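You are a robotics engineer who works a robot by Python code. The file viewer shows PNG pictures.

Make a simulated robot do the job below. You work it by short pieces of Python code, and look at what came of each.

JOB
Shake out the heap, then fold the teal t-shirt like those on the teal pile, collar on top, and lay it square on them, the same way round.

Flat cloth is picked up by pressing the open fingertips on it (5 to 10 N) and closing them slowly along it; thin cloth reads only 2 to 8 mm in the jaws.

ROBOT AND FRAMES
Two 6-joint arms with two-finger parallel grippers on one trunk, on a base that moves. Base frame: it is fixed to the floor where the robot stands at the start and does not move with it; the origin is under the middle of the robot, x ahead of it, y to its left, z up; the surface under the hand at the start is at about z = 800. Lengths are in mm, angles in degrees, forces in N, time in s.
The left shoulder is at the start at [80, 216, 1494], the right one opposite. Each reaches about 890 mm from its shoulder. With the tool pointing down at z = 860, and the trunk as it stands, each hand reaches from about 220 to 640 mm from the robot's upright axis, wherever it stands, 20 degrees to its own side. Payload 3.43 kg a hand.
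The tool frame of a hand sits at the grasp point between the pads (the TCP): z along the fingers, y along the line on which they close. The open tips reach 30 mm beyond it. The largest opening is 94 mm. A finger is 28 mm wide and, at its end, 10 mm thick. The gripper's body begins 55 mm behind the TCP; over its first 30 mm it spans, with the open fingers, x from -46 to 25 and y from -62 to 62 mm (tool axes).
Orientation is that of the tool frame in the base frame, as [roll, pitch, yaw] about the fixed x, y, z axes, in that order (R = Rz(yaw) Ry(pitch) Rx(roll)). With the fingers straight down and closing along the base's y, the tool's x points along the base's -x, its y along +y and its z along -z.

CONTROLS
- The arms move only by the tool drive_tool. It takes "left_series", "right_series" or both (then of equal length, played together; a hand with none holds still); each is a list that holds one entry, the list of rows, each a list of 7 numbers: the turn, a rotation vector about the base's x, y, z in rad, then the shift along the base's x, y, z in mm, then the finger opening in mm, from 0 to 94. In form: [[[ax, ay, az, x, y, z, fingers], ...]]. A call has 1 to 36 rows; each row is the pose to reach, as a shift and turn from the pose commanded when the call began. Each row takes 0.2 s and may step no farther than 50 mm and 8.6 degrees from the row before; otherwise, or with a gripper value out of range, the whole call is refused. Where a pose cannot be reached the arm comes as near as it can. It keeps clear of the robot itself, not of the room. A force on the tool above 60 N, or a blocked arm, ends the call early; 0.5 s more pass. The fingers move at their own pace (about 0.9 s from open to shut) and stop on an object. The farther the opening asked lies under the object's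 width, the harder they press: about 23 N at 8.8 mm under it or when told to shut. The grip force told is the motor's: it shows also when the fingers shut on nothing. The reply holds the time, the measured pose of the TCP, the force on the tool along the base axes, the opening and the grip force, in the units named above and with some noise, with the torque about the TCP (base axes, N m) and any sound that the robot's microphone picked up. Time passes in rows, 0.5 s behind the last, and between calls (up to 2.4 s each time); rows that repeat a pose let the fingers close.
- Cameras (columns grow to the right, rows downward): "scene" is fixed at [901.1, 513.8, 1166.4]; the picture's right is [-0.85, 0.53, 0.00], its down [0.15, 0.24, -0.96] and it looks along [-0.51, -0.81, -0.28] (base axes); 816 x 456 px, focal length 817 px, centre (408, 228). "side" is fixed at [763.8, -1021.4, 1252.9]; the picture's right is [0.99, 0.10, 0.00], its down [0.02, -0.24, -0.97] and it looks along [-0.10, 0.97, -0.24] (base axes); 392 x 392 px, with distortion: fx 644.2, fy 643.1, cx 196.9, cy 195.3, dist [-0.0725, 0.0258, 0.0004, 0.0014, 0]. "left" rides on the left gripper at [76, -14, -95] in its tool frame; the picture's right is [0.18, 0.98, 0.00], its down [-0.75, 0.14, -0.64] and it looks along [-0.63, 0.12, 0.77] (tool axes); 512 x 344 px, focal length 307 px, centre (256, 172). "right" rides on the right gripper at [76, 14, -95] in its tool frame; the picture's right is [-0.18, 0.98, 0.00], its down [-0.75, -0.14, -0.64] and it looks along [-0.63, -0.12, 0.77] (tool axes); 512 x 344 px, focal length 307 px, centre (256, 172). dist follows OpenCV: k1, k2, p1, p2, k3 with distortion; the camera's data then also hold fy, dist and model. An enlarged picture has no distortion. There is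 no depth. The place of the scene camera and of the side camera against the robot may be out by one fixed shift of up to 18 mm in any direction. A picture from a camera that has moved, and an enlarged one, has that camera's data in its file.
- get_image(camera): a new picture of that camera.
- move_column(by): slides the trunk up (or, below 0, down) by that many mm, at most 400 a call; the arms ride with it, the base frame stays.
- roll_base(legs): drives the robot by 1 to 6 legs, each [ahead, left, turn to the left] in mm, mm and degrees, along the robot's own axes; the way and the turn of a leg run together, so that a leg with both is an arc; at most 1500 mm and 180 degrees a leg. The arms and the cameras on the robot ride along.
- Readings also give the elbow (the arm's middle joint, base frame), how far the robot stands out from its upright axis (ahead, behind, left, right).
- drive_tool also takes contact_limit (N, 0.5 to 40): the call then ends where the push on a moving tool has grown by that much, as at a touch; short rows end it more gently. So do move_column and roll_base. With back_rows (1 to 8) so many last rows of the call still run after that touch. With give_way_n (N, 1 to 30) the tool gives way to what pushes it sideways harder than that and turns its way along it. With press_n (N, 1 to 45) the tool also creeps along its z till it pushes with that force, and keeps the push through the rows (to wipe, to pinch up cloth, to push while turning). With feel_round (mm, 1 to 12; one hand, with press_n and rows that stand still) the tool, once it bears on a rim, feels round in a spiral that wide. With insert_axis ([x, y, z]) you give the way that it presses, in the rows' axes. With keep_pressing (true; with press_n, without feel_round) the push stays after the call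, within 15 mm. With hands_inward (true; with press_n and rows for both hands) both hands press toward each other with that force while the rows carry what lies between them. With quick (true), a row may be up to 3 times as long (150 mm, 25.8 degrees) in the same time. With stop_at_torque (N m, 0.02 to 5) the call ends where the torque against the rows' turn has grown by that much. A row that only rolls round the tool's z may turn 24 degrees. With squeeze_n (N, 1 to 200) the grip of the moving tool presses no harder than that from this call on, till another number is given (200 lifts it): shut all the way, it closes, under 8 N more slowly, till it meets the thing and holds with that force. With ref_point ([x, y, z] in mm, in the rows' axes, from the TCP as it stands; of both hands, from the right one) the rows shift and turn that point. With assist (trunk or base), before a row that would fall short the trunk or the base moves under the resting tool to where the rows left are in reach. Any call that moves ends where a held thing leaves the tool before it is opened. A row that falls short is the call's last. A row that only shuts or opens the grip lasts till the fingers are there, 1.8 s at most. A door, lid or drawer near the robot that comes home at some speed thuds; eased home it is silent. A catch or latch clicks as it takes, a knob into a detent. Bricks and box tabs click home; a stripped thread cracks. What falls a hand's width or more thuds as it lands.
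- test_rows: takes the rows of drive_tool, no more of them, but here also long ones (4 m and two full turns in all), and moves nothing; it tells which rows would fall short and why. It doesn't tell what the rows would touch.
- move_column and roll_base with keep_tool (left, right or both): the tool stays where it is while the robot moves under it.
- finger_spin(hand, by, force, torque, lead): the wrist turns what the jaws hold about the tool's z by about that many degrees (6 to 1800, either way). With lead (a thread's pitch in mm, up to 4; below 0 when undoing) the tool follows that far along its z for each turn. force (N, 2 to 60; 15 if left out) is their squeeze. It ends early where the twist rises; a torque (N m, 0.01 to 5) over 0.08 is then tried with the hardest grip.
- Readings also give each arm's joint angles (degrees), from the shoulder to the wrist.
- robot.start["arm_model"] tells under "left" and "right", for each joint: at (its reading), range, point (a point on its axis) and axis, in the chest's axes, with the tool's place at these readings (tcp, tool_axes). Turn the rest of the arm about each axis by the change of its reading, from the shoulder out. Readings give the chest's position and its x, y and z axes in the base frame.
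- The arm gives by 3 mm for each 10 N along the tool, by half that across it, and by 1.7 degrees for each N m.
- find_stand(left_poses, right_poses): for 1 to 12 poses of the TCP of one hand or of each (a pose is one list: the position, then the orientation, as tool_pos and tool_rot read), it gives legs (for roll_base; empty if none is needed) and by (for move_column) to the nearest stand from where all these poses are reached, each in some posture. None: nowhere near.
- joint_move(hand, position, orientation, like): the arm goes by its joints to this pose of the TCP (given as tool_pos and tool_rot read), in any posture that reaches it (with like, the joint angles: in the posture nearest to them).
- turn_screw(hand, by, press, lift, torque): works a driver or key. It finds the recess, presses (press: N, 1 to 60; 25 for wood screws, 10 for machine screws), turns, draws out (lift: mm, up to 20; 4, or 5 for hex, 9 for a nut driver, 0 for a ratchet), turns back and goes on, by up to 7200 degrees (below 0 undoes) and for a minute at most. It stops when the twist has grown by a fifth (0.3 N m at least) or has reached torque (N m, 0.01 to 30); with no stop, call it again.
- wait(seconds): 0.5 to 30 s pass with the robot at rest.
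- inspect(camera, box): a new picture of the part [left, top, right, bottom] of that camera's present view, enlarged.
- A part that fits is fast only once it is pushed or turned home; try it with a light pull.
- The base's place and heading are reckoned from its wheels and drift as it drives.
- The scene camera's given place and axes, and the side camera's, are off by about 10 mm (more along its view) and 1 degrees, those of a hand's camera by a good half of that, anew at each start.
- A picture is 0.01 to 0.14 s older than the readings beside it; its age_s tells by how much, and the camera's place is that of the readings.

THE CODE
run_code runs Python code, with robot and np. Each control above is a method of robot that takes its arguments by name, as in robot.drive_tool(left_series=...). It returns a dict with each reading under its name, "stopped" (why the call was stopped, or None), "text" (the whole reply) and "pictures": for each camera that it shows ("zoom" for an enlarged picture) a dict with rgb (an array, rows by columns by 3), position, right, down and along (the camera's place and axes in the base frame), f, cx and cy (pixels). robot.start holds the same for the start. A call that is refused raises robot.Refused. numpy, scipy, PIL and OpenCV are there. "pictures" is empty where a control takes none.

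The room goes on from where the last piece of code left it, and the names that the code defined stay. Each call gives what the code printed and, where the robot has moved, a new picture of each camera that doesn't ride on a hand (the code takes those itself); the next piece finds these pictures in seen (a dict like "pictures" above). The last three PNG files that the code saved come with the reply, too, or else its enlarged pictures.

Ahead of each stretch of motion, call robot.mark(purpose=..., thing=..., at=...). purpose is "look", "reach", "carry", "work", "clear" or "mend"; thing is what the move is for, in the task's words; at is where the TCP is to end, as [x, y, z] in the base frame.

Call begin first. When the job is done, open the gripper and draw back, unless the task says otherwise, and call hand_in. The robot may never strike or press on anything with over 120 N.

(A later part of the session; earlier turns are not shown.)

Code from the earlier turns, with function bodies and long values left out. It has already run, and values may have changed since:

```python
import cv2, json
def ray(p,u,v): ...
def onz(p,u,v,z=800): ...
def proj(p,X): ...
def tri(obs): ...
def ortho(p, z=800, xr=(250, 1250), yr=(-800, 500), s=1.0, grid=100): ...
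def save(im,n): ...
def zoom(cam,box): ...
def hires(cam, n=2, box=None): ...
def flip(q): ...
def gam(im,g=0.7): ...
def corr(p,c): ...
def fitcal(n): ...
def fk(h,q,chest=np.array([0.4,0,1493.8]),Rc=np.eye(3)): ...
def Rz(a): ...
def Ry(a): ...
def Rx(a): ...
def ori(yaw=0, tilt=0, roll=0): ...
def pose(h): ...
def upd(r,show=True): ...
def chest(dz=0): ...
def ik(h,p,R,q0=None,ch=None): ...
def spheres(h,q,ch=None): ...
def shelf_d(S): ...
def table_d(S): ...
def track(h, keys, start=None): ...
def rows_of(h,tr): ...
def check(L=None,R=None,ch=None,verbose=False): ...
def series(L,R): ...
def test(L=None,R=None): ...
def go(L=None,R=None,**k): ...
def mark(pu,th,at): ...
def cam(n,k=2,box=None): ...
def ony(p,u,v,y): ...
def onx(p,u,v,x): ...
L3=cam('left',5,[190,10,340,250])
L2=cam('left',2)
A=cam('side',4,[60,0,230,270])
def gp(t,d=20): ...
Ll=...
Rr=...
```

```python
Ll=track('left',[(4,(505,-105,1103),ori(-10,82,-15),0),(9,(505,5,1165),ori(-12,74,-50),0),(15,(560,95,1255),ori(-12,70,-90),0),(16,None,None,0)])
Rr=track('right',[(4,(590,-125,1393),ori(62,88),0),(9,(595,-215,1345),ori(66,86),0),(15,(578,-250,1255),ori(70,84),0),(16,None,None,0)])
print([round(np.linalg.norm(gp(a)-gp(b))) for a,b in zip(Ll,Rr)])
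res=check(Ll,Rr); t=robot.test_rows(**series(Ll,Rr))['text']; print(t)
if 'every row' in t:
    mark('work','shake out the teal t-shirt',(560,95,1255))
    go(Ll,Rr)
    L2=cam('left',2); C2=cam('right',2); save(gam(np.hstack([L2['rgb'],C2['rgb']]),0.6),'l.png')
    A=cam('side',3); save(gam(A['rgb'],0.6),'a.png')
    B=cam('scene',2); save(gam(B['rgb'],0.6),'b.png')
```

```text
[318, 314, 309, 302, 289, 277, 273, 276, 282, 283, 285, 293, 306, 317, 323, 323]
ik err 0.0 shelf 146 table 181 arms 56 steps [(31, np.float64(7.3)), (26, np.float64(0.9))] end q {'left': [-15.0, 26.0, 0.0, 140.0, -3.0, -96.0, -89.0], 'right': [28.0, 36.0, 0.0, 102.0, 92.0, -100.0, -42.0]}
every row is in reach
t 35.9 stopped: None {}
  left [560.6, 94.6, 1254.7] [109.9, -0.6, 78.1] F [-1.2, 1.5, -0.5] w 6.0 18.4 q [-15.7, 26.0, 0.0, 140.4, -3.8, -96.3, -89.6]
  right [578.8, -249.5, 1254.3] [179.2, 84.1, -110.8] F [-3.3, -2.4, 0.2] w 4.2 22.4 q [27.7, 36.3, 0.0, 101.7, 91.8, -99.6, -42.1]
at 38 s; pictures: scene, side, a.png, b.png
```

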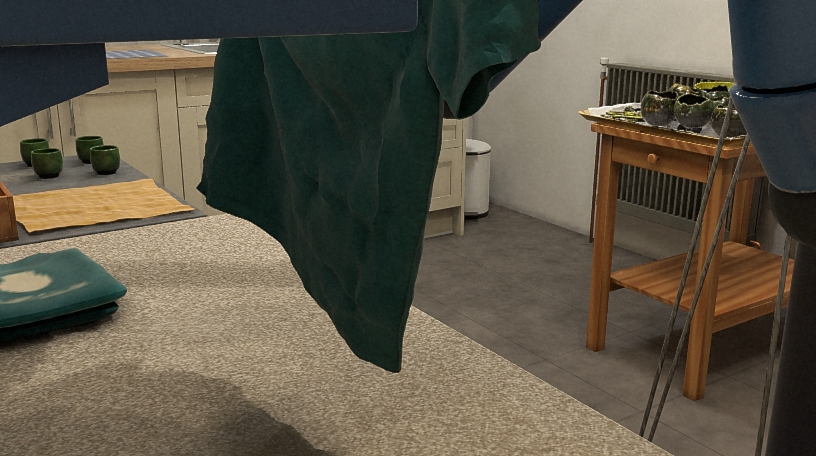

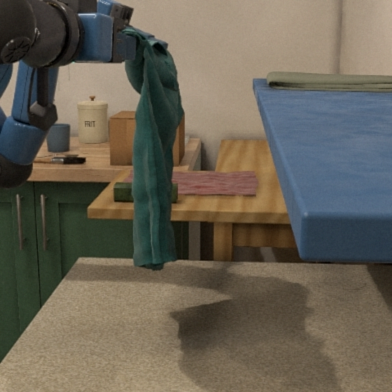

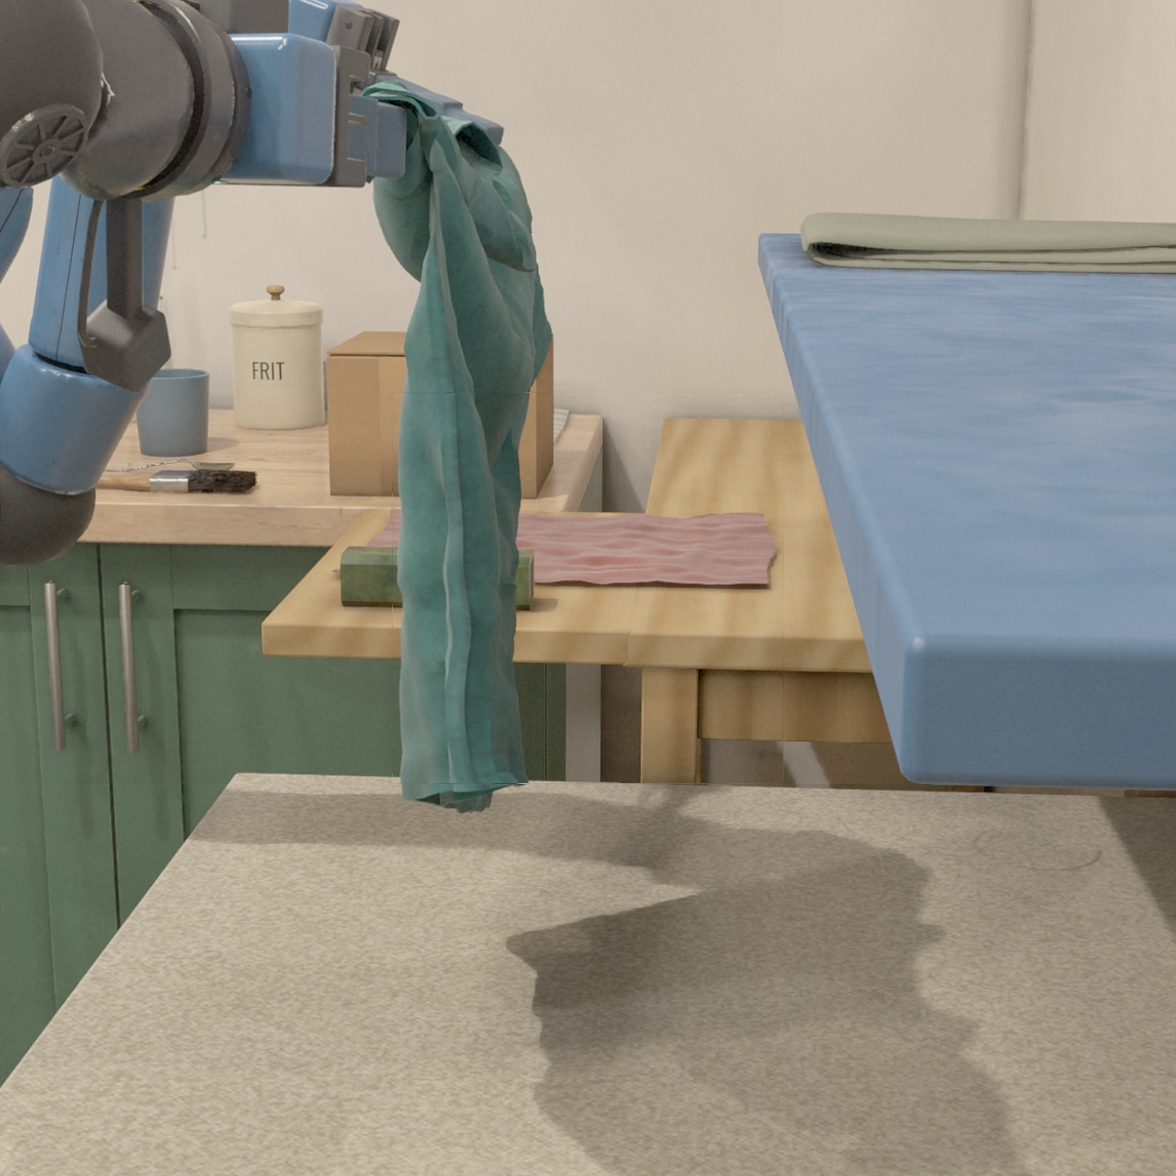

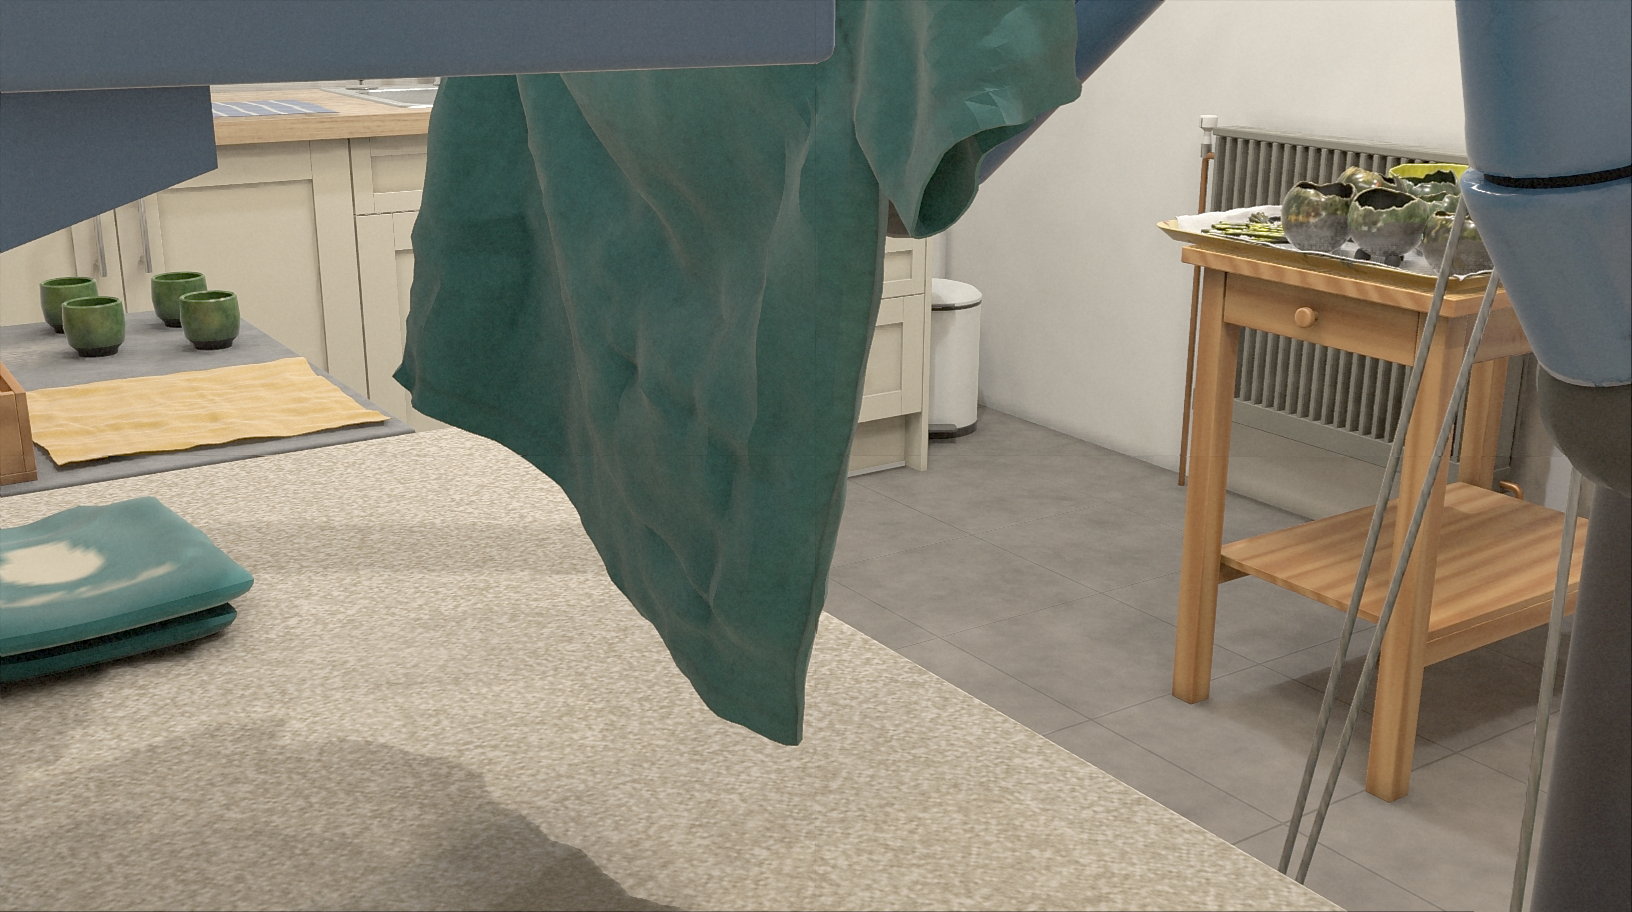

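```python
save(gam(L2['rgb'],0.6),'l1.png'); save(gam(C2['rgb'],0.6),'c1.png')
A2=cam('side',6,[100,10,200,130]); save(gam(cv2.resize(A2['rgb'],None,fx=1.5,fy=1.5,interpolation=cv2.INTER_CUBIC),0.55),'a.png')
print([onx(B,u,v,590).round() for u,v in [(800,745),(410,405),(885,200),(915,237),(1080,95),(440,80)]])
print(tri([(B,800,745),(A,470,812)]),tri([(B,395,377),(A,525,783)]))
```

```text
[array([590.,  33., 893.]), array([ 590., -428.,  922.]), array([ 590.,   84., 1109.]), array([ 590.,  101., 1100.]), array([ 590.,  176., 1149.]), array([ 590., -338., 1121.])]
(array([579.84778267,   9.38946461, 876.47465988]), [4.8, 4.8]) (array([ 651.09479509, -254.84866971,  984.31537331]), [0.5, 0.5])
at 38 s; pictures: l1.png, c1.png, a.png
```

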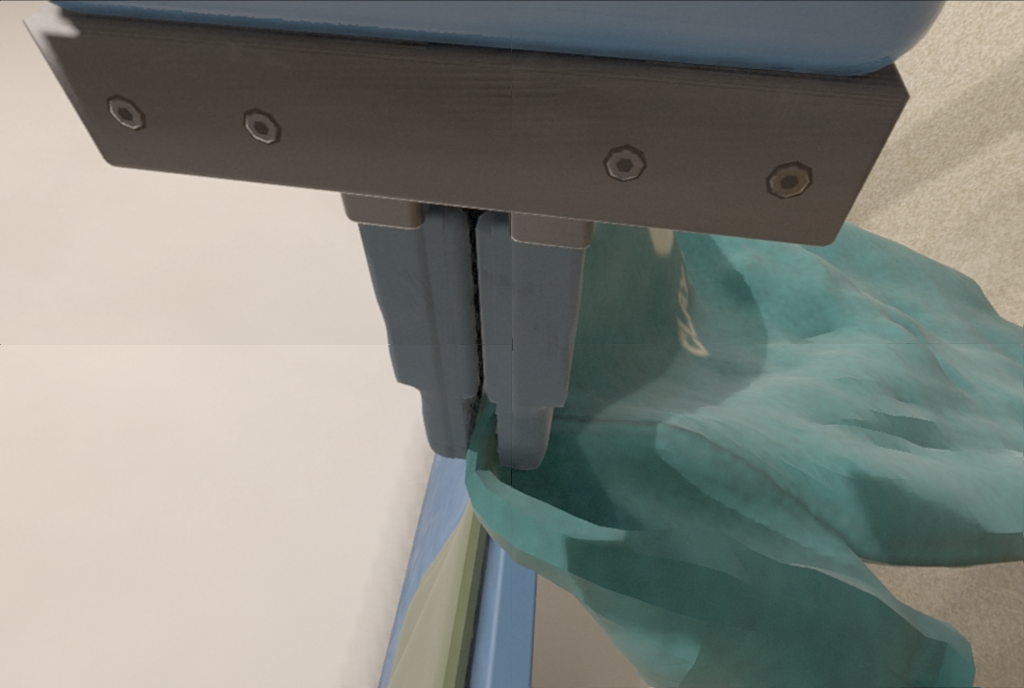

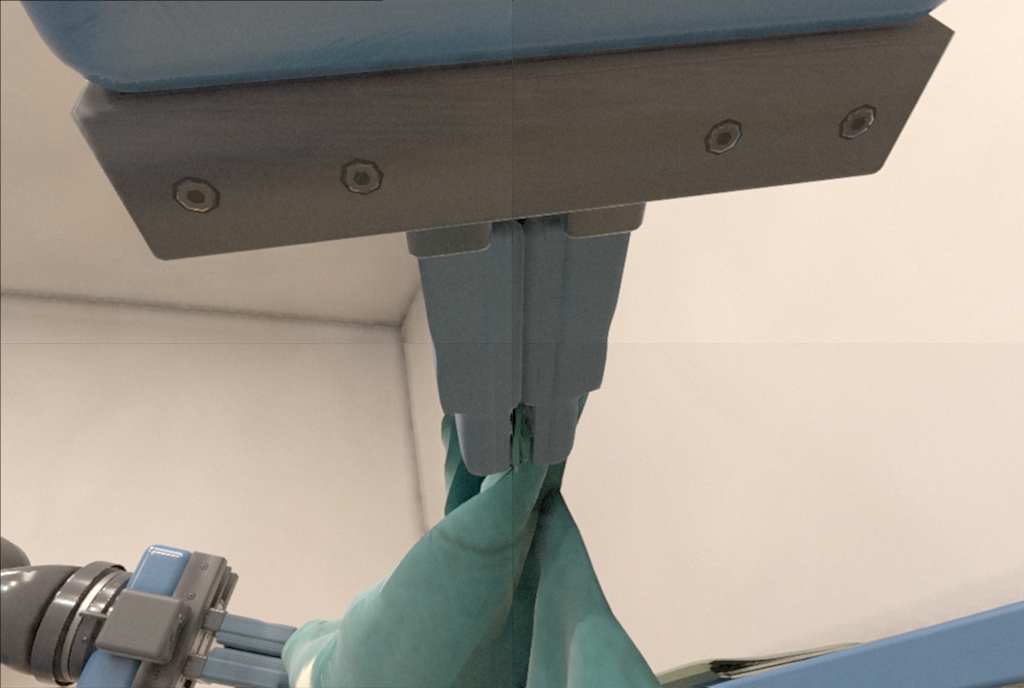

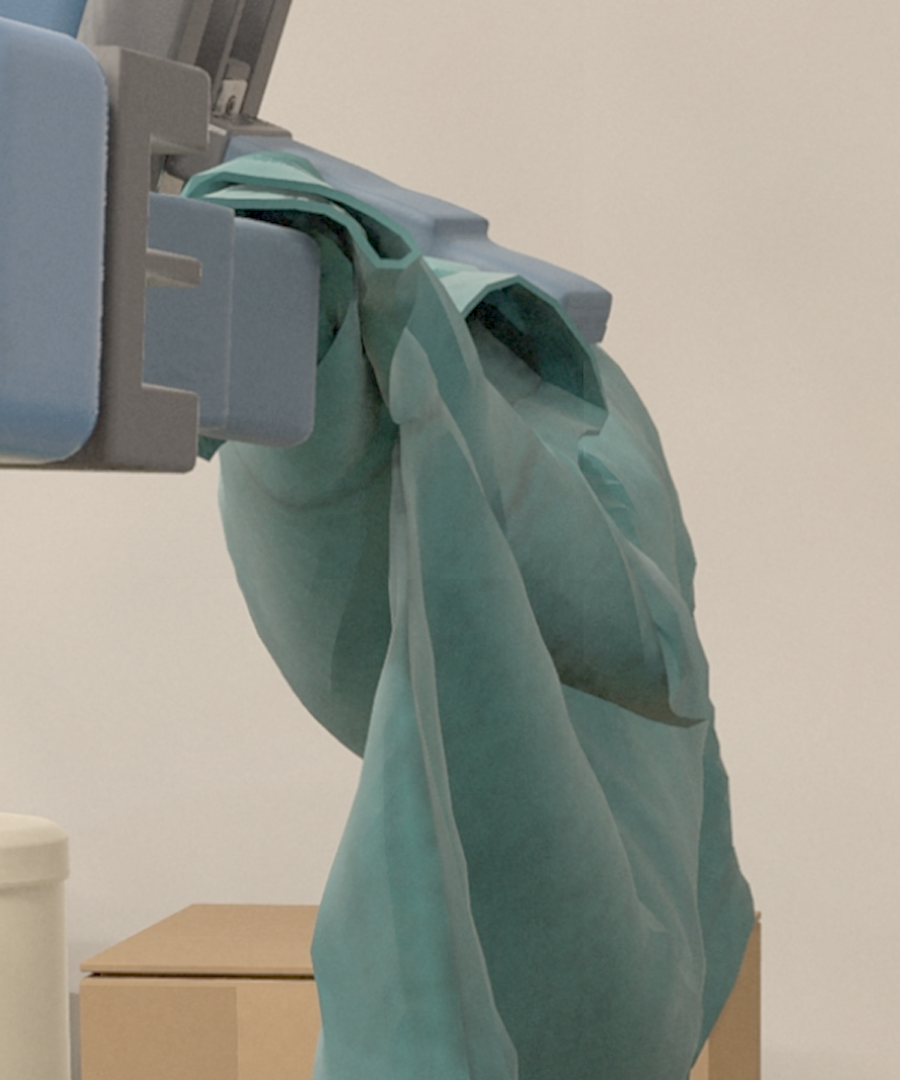

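```python
Ll=track('left',[(8,(575,10,1335),ori(-22,78,-90),0),(16,None,None,0)])
Rr=track('right',[(4,(575,-235,1190),ori(68,84),0),(9,(570,-130,1095),ori(64,80),0),(11,(568,-128,1090),None,60),(12,(560,-140,1085),None,70),(16,(500,-210,1075),ori(52,84),70)])
print([round(np.linalg.norm(gp(a)-gp(b))) for a,b in zip(Ll,Rr)])
res=check(Ll,Rr); t=robot.test_rows(**series(Ll,Rr))['text']; print(t)
if 'every row' in t:
    mark('reach','other shoulder of the teal t-shirt',(500,-210,1075))
    go(Ll,Rr)
```

```text
[305, 291, 280, 274, 267, 260, 259, 262, 266, 268, 270, 280, 291, 303, 318, 334]
ik err 0.0 shelf 140 table 180 arms 223 steps [(22, np.float64(1.6)), (37, np.float64(3.2))] end q {'left': [-23.0, 37.0, 0.0, 134.0, -1.0, -93.0, -90.0], 'right': [28.0, 0.0, 0.0, 119.0, 80.0, -84.0, -59.0]}
every row is in reach
t 41.8 stopped: None {}
  left [574.5, 10.3, 1335.3] [101.8, 0.3, 67.9] F [0.8, 1.8, -1.1] w 6.0 18.8 q [-22.7, 37.4, 0.0, 133.8, -0.6, -93.0, -89.6]
  right [498.3, -210.6, 1076.1] [-179.1, 84.1, -127.4] F [-3.0, -1.1, 1.4] w 69.6 0.1 q [27.9, -0.1, 0.0, 119.8, 79.7, -84.1, -59.3]
at 42 s; pictures: scene, side
```

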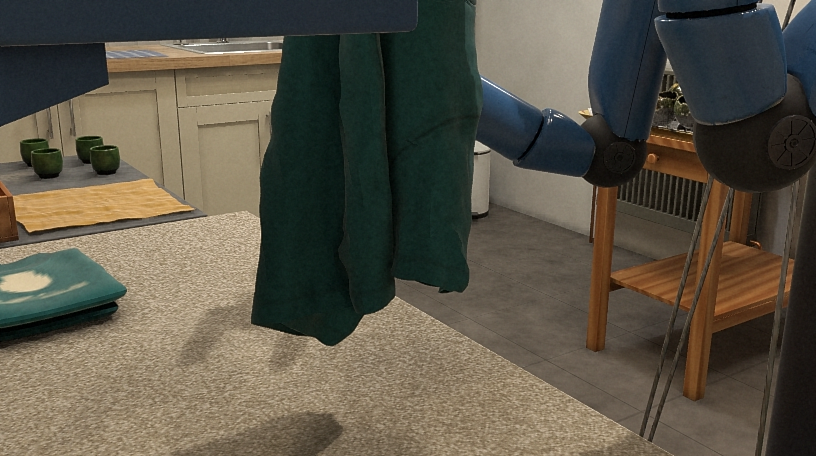

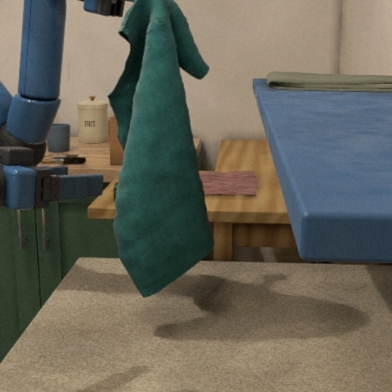

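```python
A=cam('side',4,[80,0,230,310]); 
B=cam('scene',3,[220,0,520,370]); 
h=max(A['rgb'].shape[0],B['rgb'].shape[0])
pad=lambda im:np.pad(im,((0,h-im.shape[0]),(0,0),(0,0)))
save(gam(np.hstack([pad(A['rgb']),pad(B['rgb'])]),0.5),'a.png')
L2=cam('left',2); C2=cam('right',2); save(gam(L2['rgb'],0.6),'l1.png'); save(gam(C2['rgb'],0.6),'c1.png')
```

```text
at 46 s; pictures: a.png, l1.png, c1.png
```

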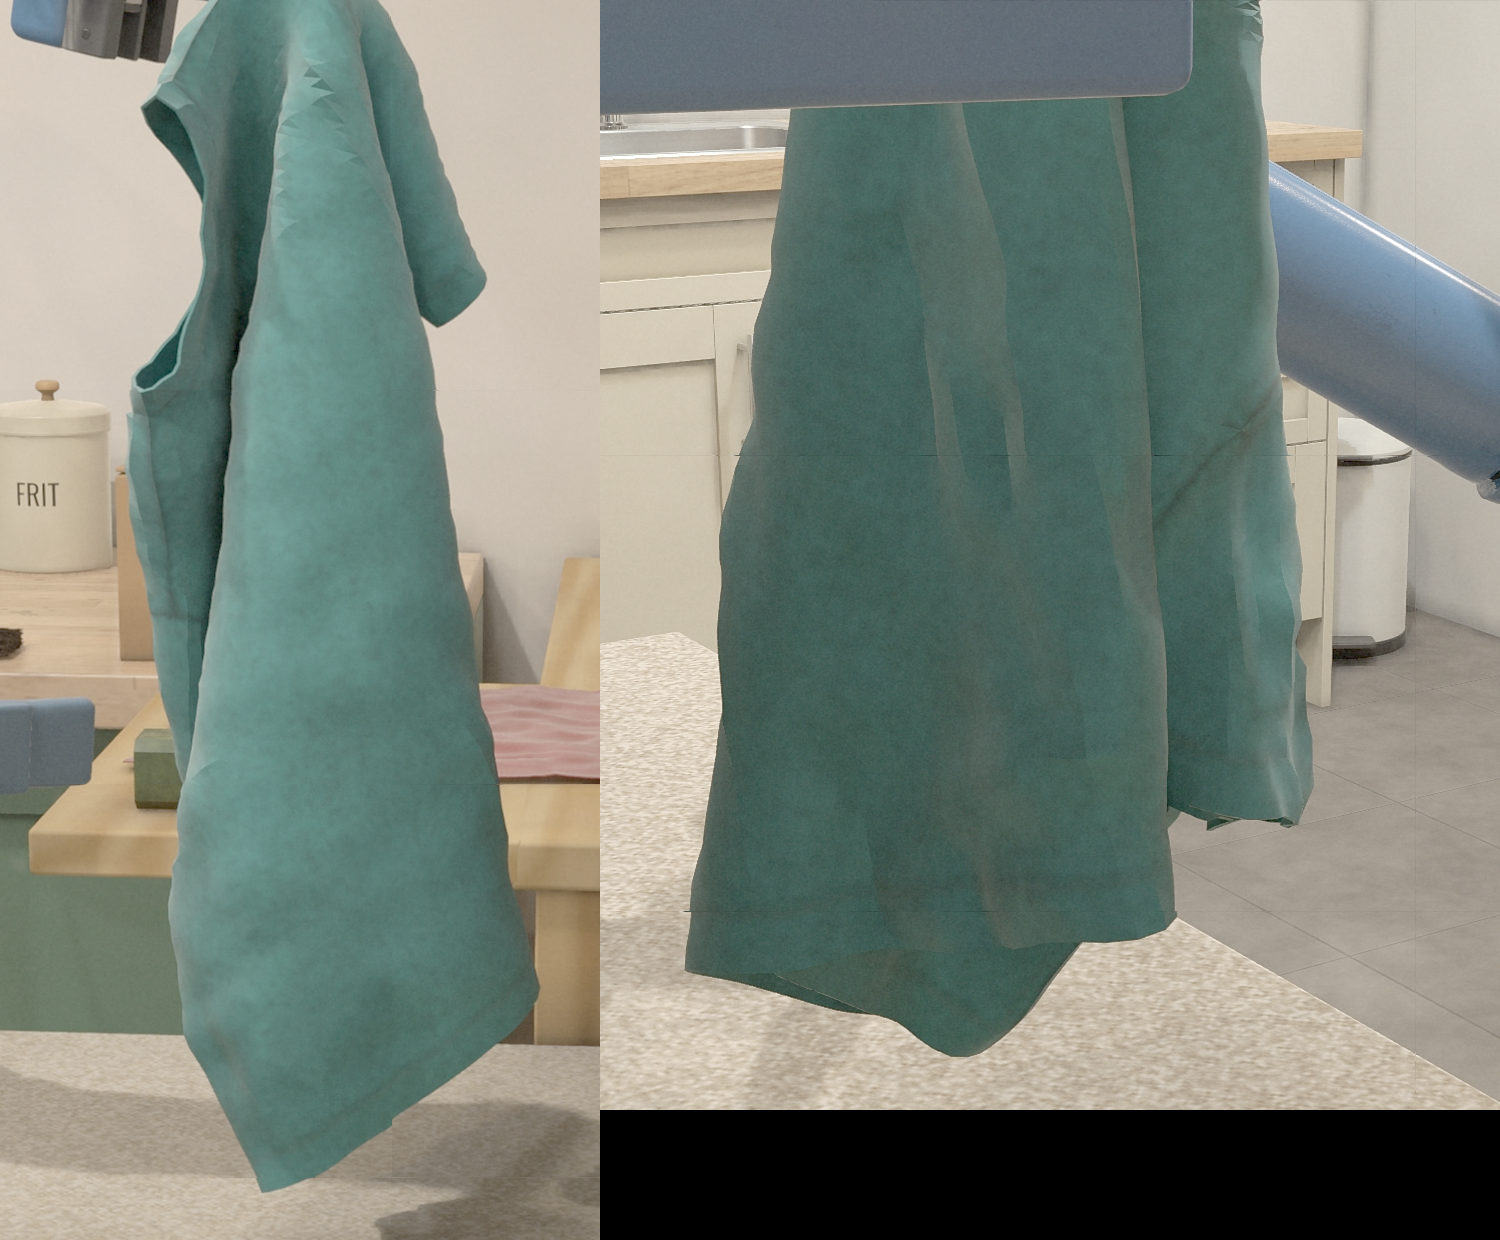

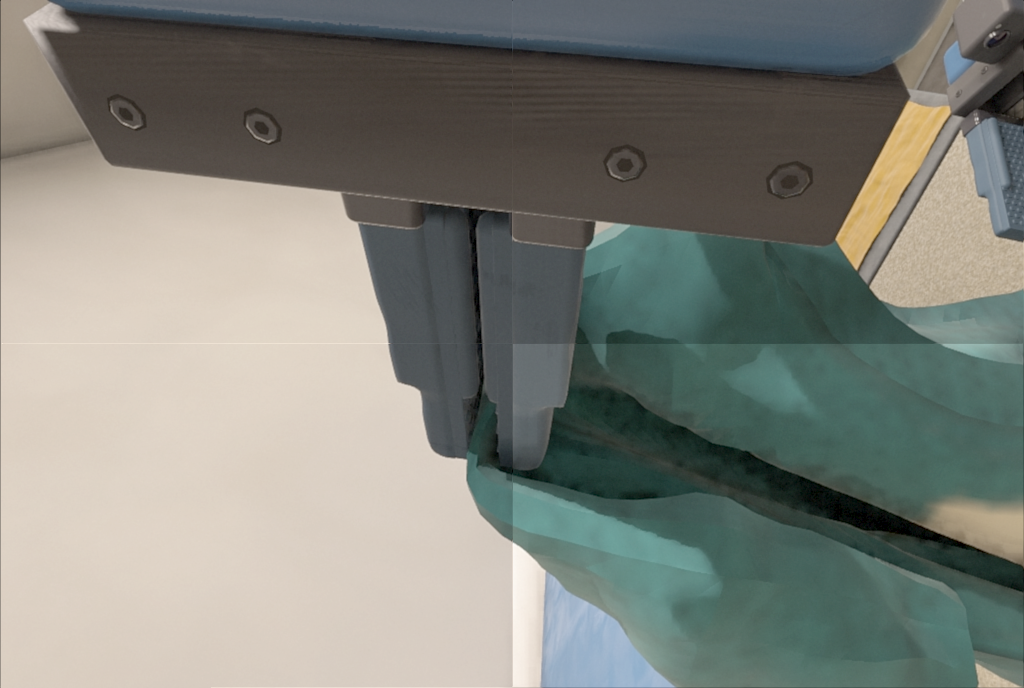

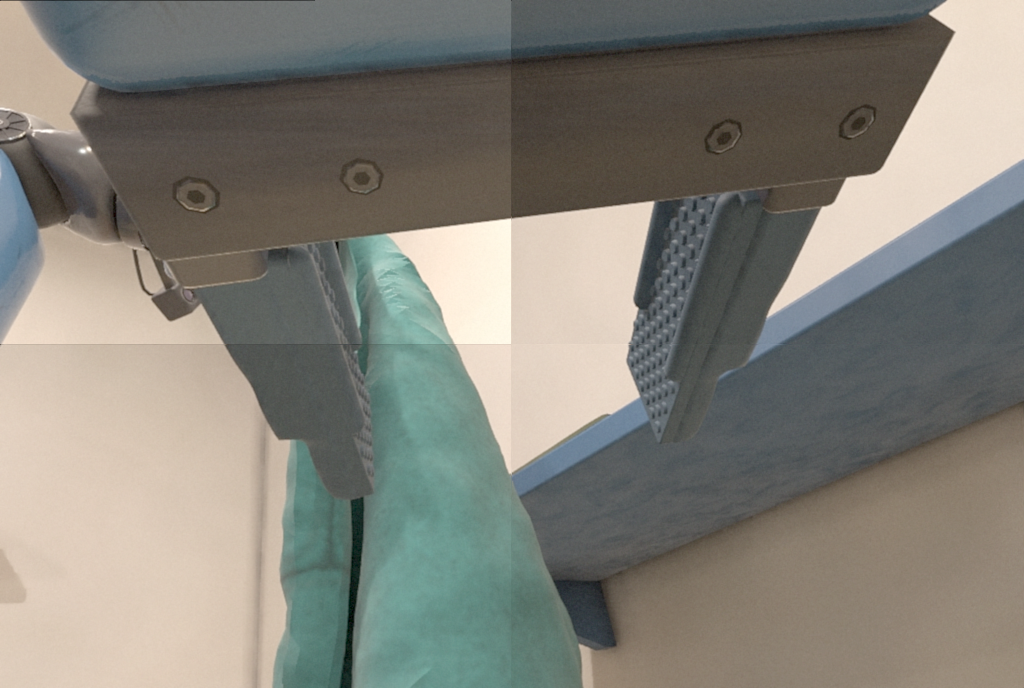

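```python
print('seam',tri([(C2,333,567),(A,168,613)]))
print('silh',tri([(C2,284,575),(A,153,613),(B,678,392)]))
X=tri([(C2,333,567),(A,168,613)])[0]
for y in (0,-30,-60,-90): print(y,ony(A,208,640,y).round(),ony(C2,358,600,y).round())
for y in (40,20,0,-20): print(y,ony(A,153,613,y).round(),ony(B,678,392,y).round(),ony(C2,284,575,y).round())
```

```text
seam (array([ 541.19116016,  -46.59871511, 1085.80571019]), [0.6, 0.6])
silh (array([ 528.01208286,  -13.31495671, 1080.16525863]), [12.6, 0.8, 12.8])
0 [ 547.    0. 1067.] [ 577.    0. 1085.]
-30 [ 553.  -30. 1073.] [ 561.  -30. 1077.]
-60 [ 559.  -60. 1078.] [ 545.  -60. 1069.]
-90 [ 565.  -90. 1084.] [ 529.  -90. 1061.]
40 [ 515.   40. 1071.] [ 557.   40. 1080.] [ 557.   40. 1108.]
20 [ 520.   20. 1075.] [ 543.   20. 1075.] [ 549.   20. 1102.]
0 [ 524.    0. 1078.] [ 529.    0. 1071.] [ 541.    0. 1096.]
-20 [ 529.  -20. 1082.] [ 515.  -20. 1067.] [ 532.  -20. 1090.]
at 46 s; pictures: none, as the robot has not moved
```

```python
Rr=track('right',[(4,(470,-120,1078),ori(30,86),62),(8,(478,-42,1080),ori(8,88),52)])
res=check(None,Rr); t=robot.test_rows(**series(None,Rr))['text']; print(t)
if 'every row' in t:
    mark('reach','other shoulder of the teal t-shirt',(478,-42,1080))
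    go(None,Rr)
    C3=cam('right',3); save(gam(C3['rgb'],0.55),'c1.png')
    A=cam('side',4,[60,0,230,310]); save(gam(A['rgb'],0.55),'a.png')
```

```text
ik err 0.0 shelf 230 table 178 arms 60 steps [(26, np.float64(5.5))] end q {'left': [-23.0, 37.0, 0.0, 134.0, -1.0, -93.0, -90.0], 'right': [-37.0, -15.0, 0.0, 132.0, -48.0, -40.0, 41.0]}
every row is in reach
t 47.8 stopped: None {}
  left [575.5, 10.9, 1334.8] [101.9, 0.3, 67.9] F [-0.1, 1.7, -1.7] w 6.0 18.6 q [-22.7, 37.4, 0.0, 133.8, -0.6, -93.0, -89.6]
  right [479.3, -40.9, 1079.4] [-176.9, 87.7, -168.6] F [-4.4, -1.5, 2.8] w 51.9 0.0 q [-36.5, -14.5, 0.0, 132.0, -47.0, -40.3, 40.4]
at 49 s; pictures: scene, side, c1.png, a.png
```

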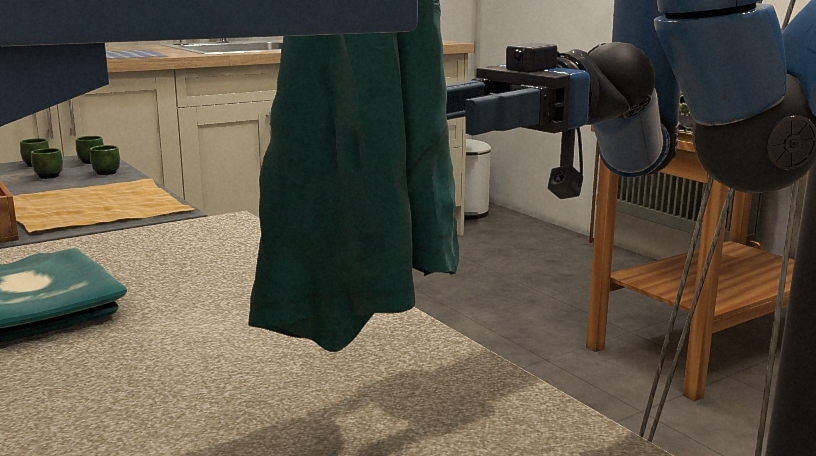

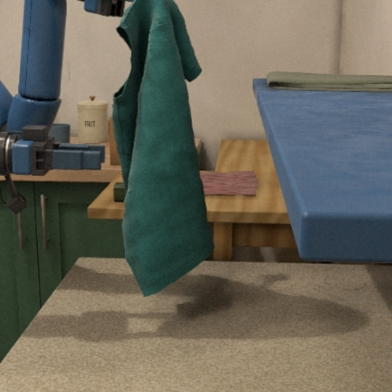

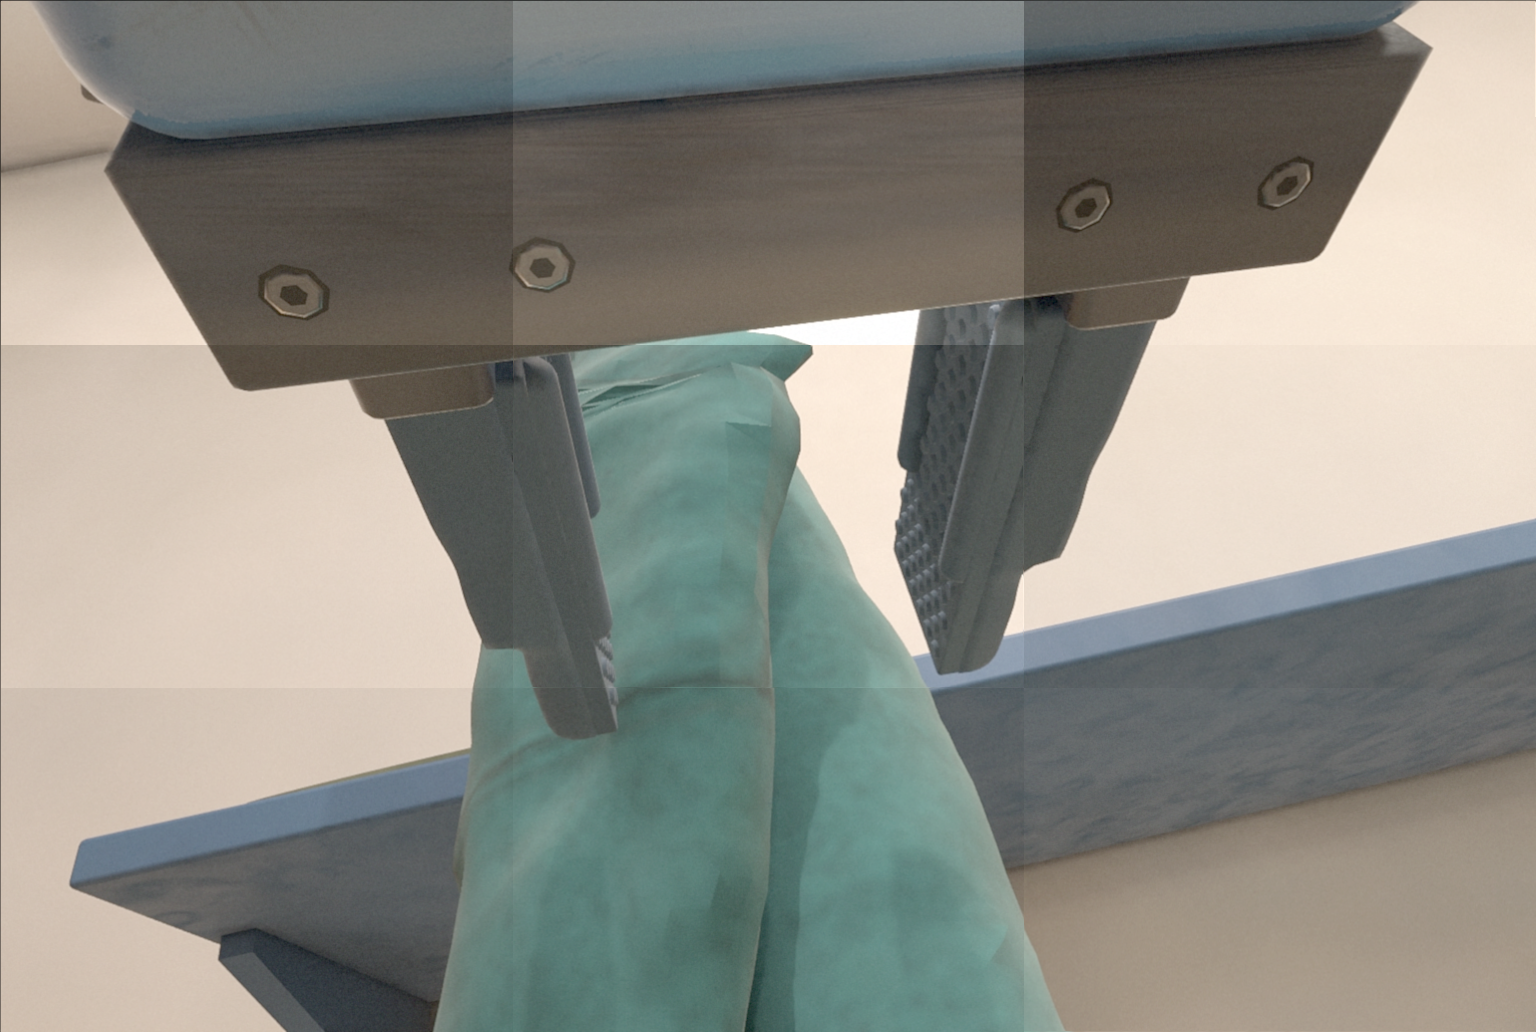

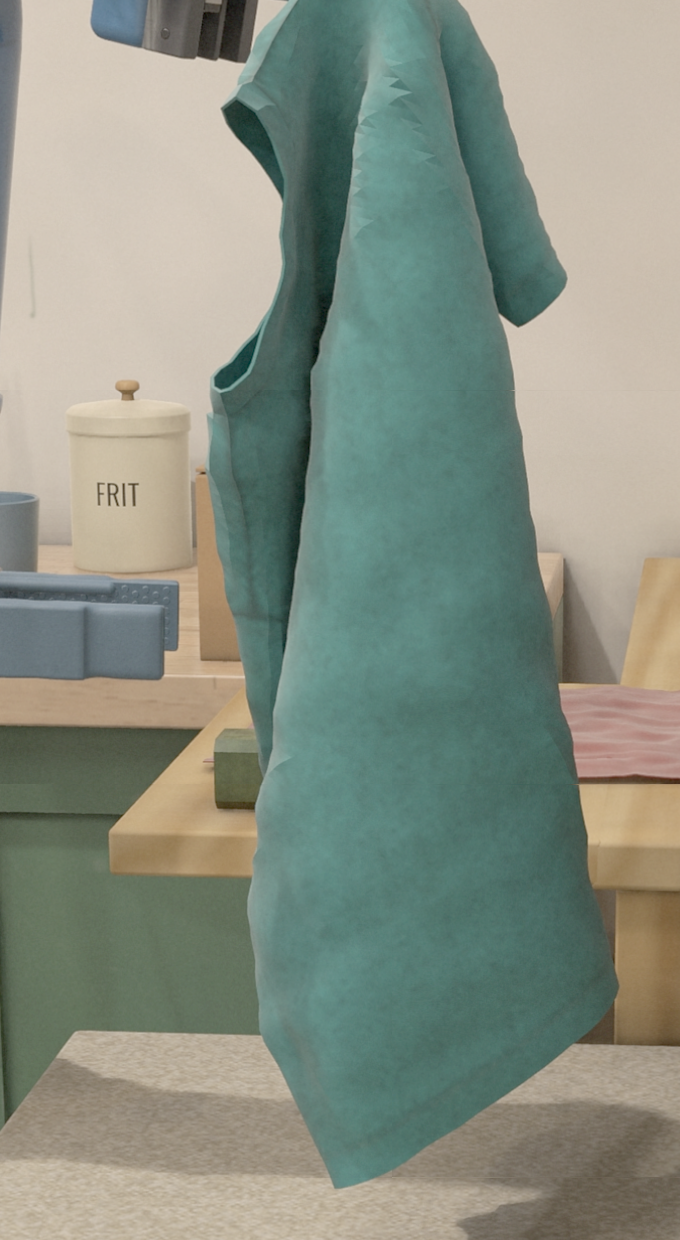

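```python
C3=cam('right',3); A=cam('side',6,[100,90,180,220]); B=cam('scene',6,[380,60,500,290])
h=1380
pad=lambda im:np.pad(im,((0,h-im.shape[0]),(0,0),(0,0)))
save(gam(np.hstack([pad(A['rgb']),pad(B['rgb']),pad(C3['rgb'][300:,400:1050])]),0.5),'a.png')
```

```text
at 49 s; pictures: a.png
```

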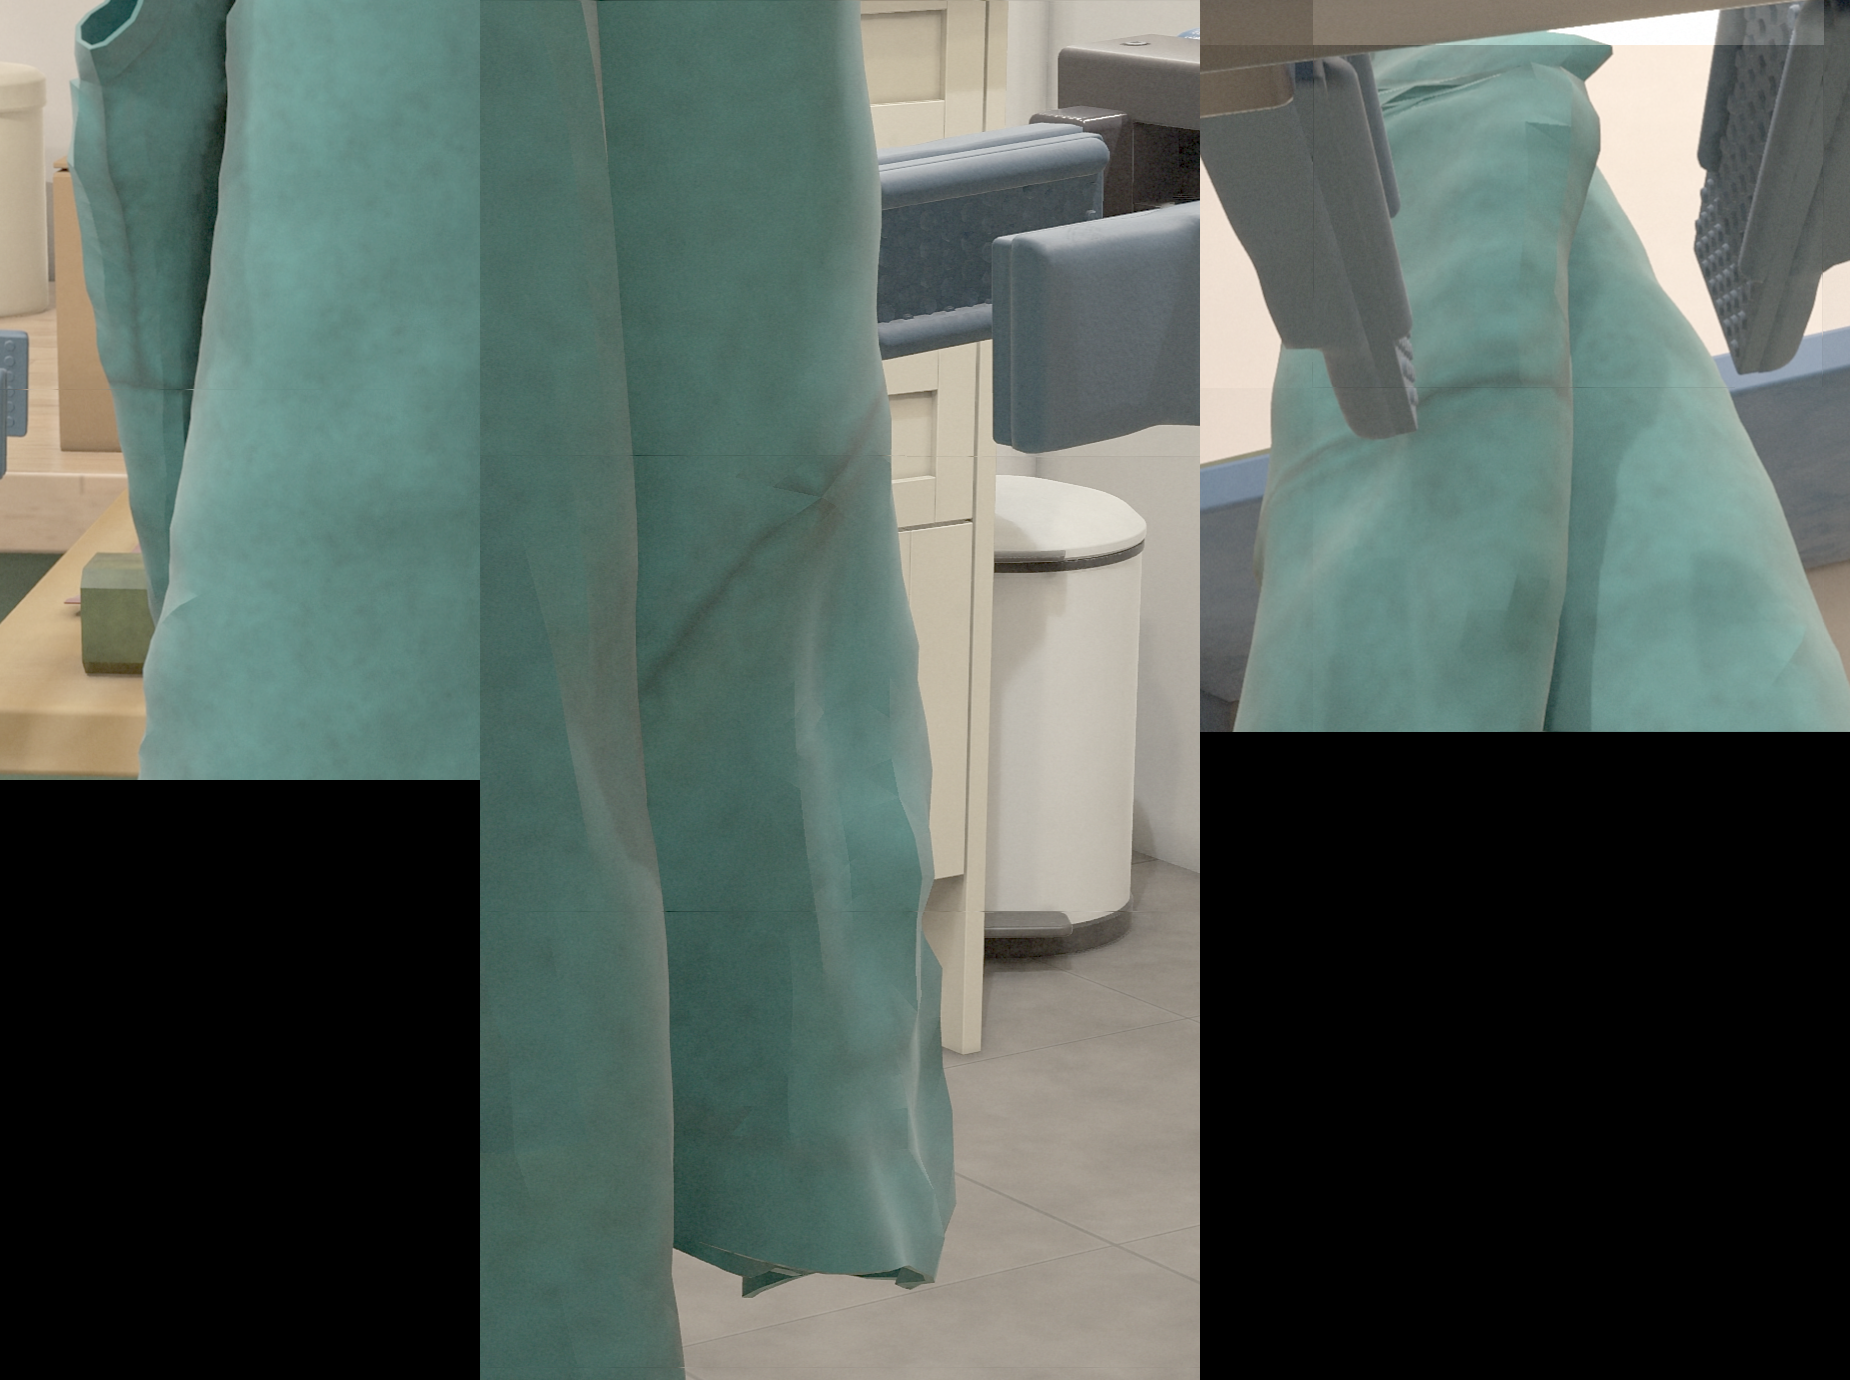

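```python
print(tri([(C3,768,686),(A,140,383)]))
sc=np.array([(405,395),(380,440),(345,498),(290,535),(230,590),(165,680)],float)
scd=np.array([np.interp(np.linspace(0,5,60),np.arange(6),sc[:,i]) for i in (0,1)]).T
for u,v in [(740,682),(700,680),(660,686),(620,700),(545,745),(500,770),(475,795)]:
    best=min((tri([(C3,u,v),(B,a,b)]) for a,b in scd),key=lambda t:t[1][0]); print(u,v,best[0].round(),best[1], proj(A,best[0]).round())
for y in (-20,-40,-60,-80,-100): print(y,'body silhouettes side',ony(A,195,383,y).round(),'sh left',ony(A,108,380,y).round(),' C3 right',ony(C3,930,695,y).round(),' C2',ony(C2,358,600,y).round())
```

```text
(array([ 539.59578952,  -35.60559645, 1085.50738293]), [2.2, 2.2])
740 682 [ 504.  -33. 1070.] [2.0, 2.0] [  8. 431.]
700 680 [ 507.  -27. 1072.] [3.2, 3.2] [ 25. 419.]
660 686 [ 511.  -21. 1074.] [3.9, 3.9] [ 46. 408.]
620 700 [ 516.  -13. 1075.] [4.1, 4.1] [ 71. 397.]
545 745 [ 529.    4. 1078.] [2.9, 2.9] [130. 378.]
500 770 [ 537.   15. 1080.] [2.2, 2.2] [167. 365.]
475 795 [ 543.   23. 1080.] [0.9, 0.9] [194. 360.]
-20 body silhouettes side [ 552.  -20. 1081.] sh left [ 528.  -20. 1082.]  C3 right [221. -20. 938.]  C2 [ 566.  -20. 1079.]
-40 body silhouettes side [ 556.  -40. 1085.] sh left [ 533.  -40. 1085.]  C3 right [ 364.  -40. 1001.]  C2 [ 556.  -40. 1074.]
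-60 body silhouettes side [ 560.  -60. 1088.] sh left [ 537.  -60. 1088.]  C3 right [ 508.  -60. 1065.]  C2 [ 545.  -60. 1069.]
-80 body silhouettes side [ 564.  -80. 1091.] sh left [ 542.  -80. 1092.]  C3 right [ 651.  -80. 1128.]  C2 [ 534.  -80. 1064.]
-100 body silhouettes side [ 568. -100. 1095.] sh left [ 547. -100. 1095.]  C3 right [ 795. -100. 1191.]  C2 [ 523. -100. 1058.]
at 49 s; pictures: none, as the robot has not moved
```

```python
Rr=track('right',[(5,(475,-95,1080),ori(42,88),44),(10,(516,-108,1081),ori(78,88),38),(14,(531,-39,1081),None,38),(15,None,None,38)])
res=check(None,Rr); t=robot.test_rows(**series(None,Rr))['text']; print(t)
if 'every row' in t:
    mark('reach','other shoulder of the teal t-shirt',(531,-39,1081))
    go(None,Rr)
    C3=cam('right',2); save(gam(C3['rgb'],0.55),'c1.png')
    B=cam('scene',4,[340,30,600,290]); save(gam(B['rgb'],0.55),'a.png')
```

```text
ik err 0.0 shelf 179 table 166 arms 81 steps [(24, np.float64(7.2))] end q {'left': [-23.0, 37.0, 0.0, 134.0, -1.0, -93.0, -90.0], 'right': [3.0, 11.0, 0.0, 104.0, 85.0, -83.0, -64.0]}
every row is in reach
t 52.0 stopped: None {}
  left [575.0, 10.4, 1335.0] [101.9, 0.3, 67.9] F [-1.6, 2.1, -1.7] w 6.0 19.0 q [-22.7, 37.4, 0.0, 133.8, -0.6, -93.0, -89.6]
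  right [530.7, -39.3, 1080.8] [175.3, 88.0, -106.9] F [-3.4, -3.4, 0.1] w 38.0 0.1 q [3.4, 10.9, 0.0, 104.4, 84.4, -82.9, -64.1]
at 53 s; pictures: scene, side, c1.png, a.png
```

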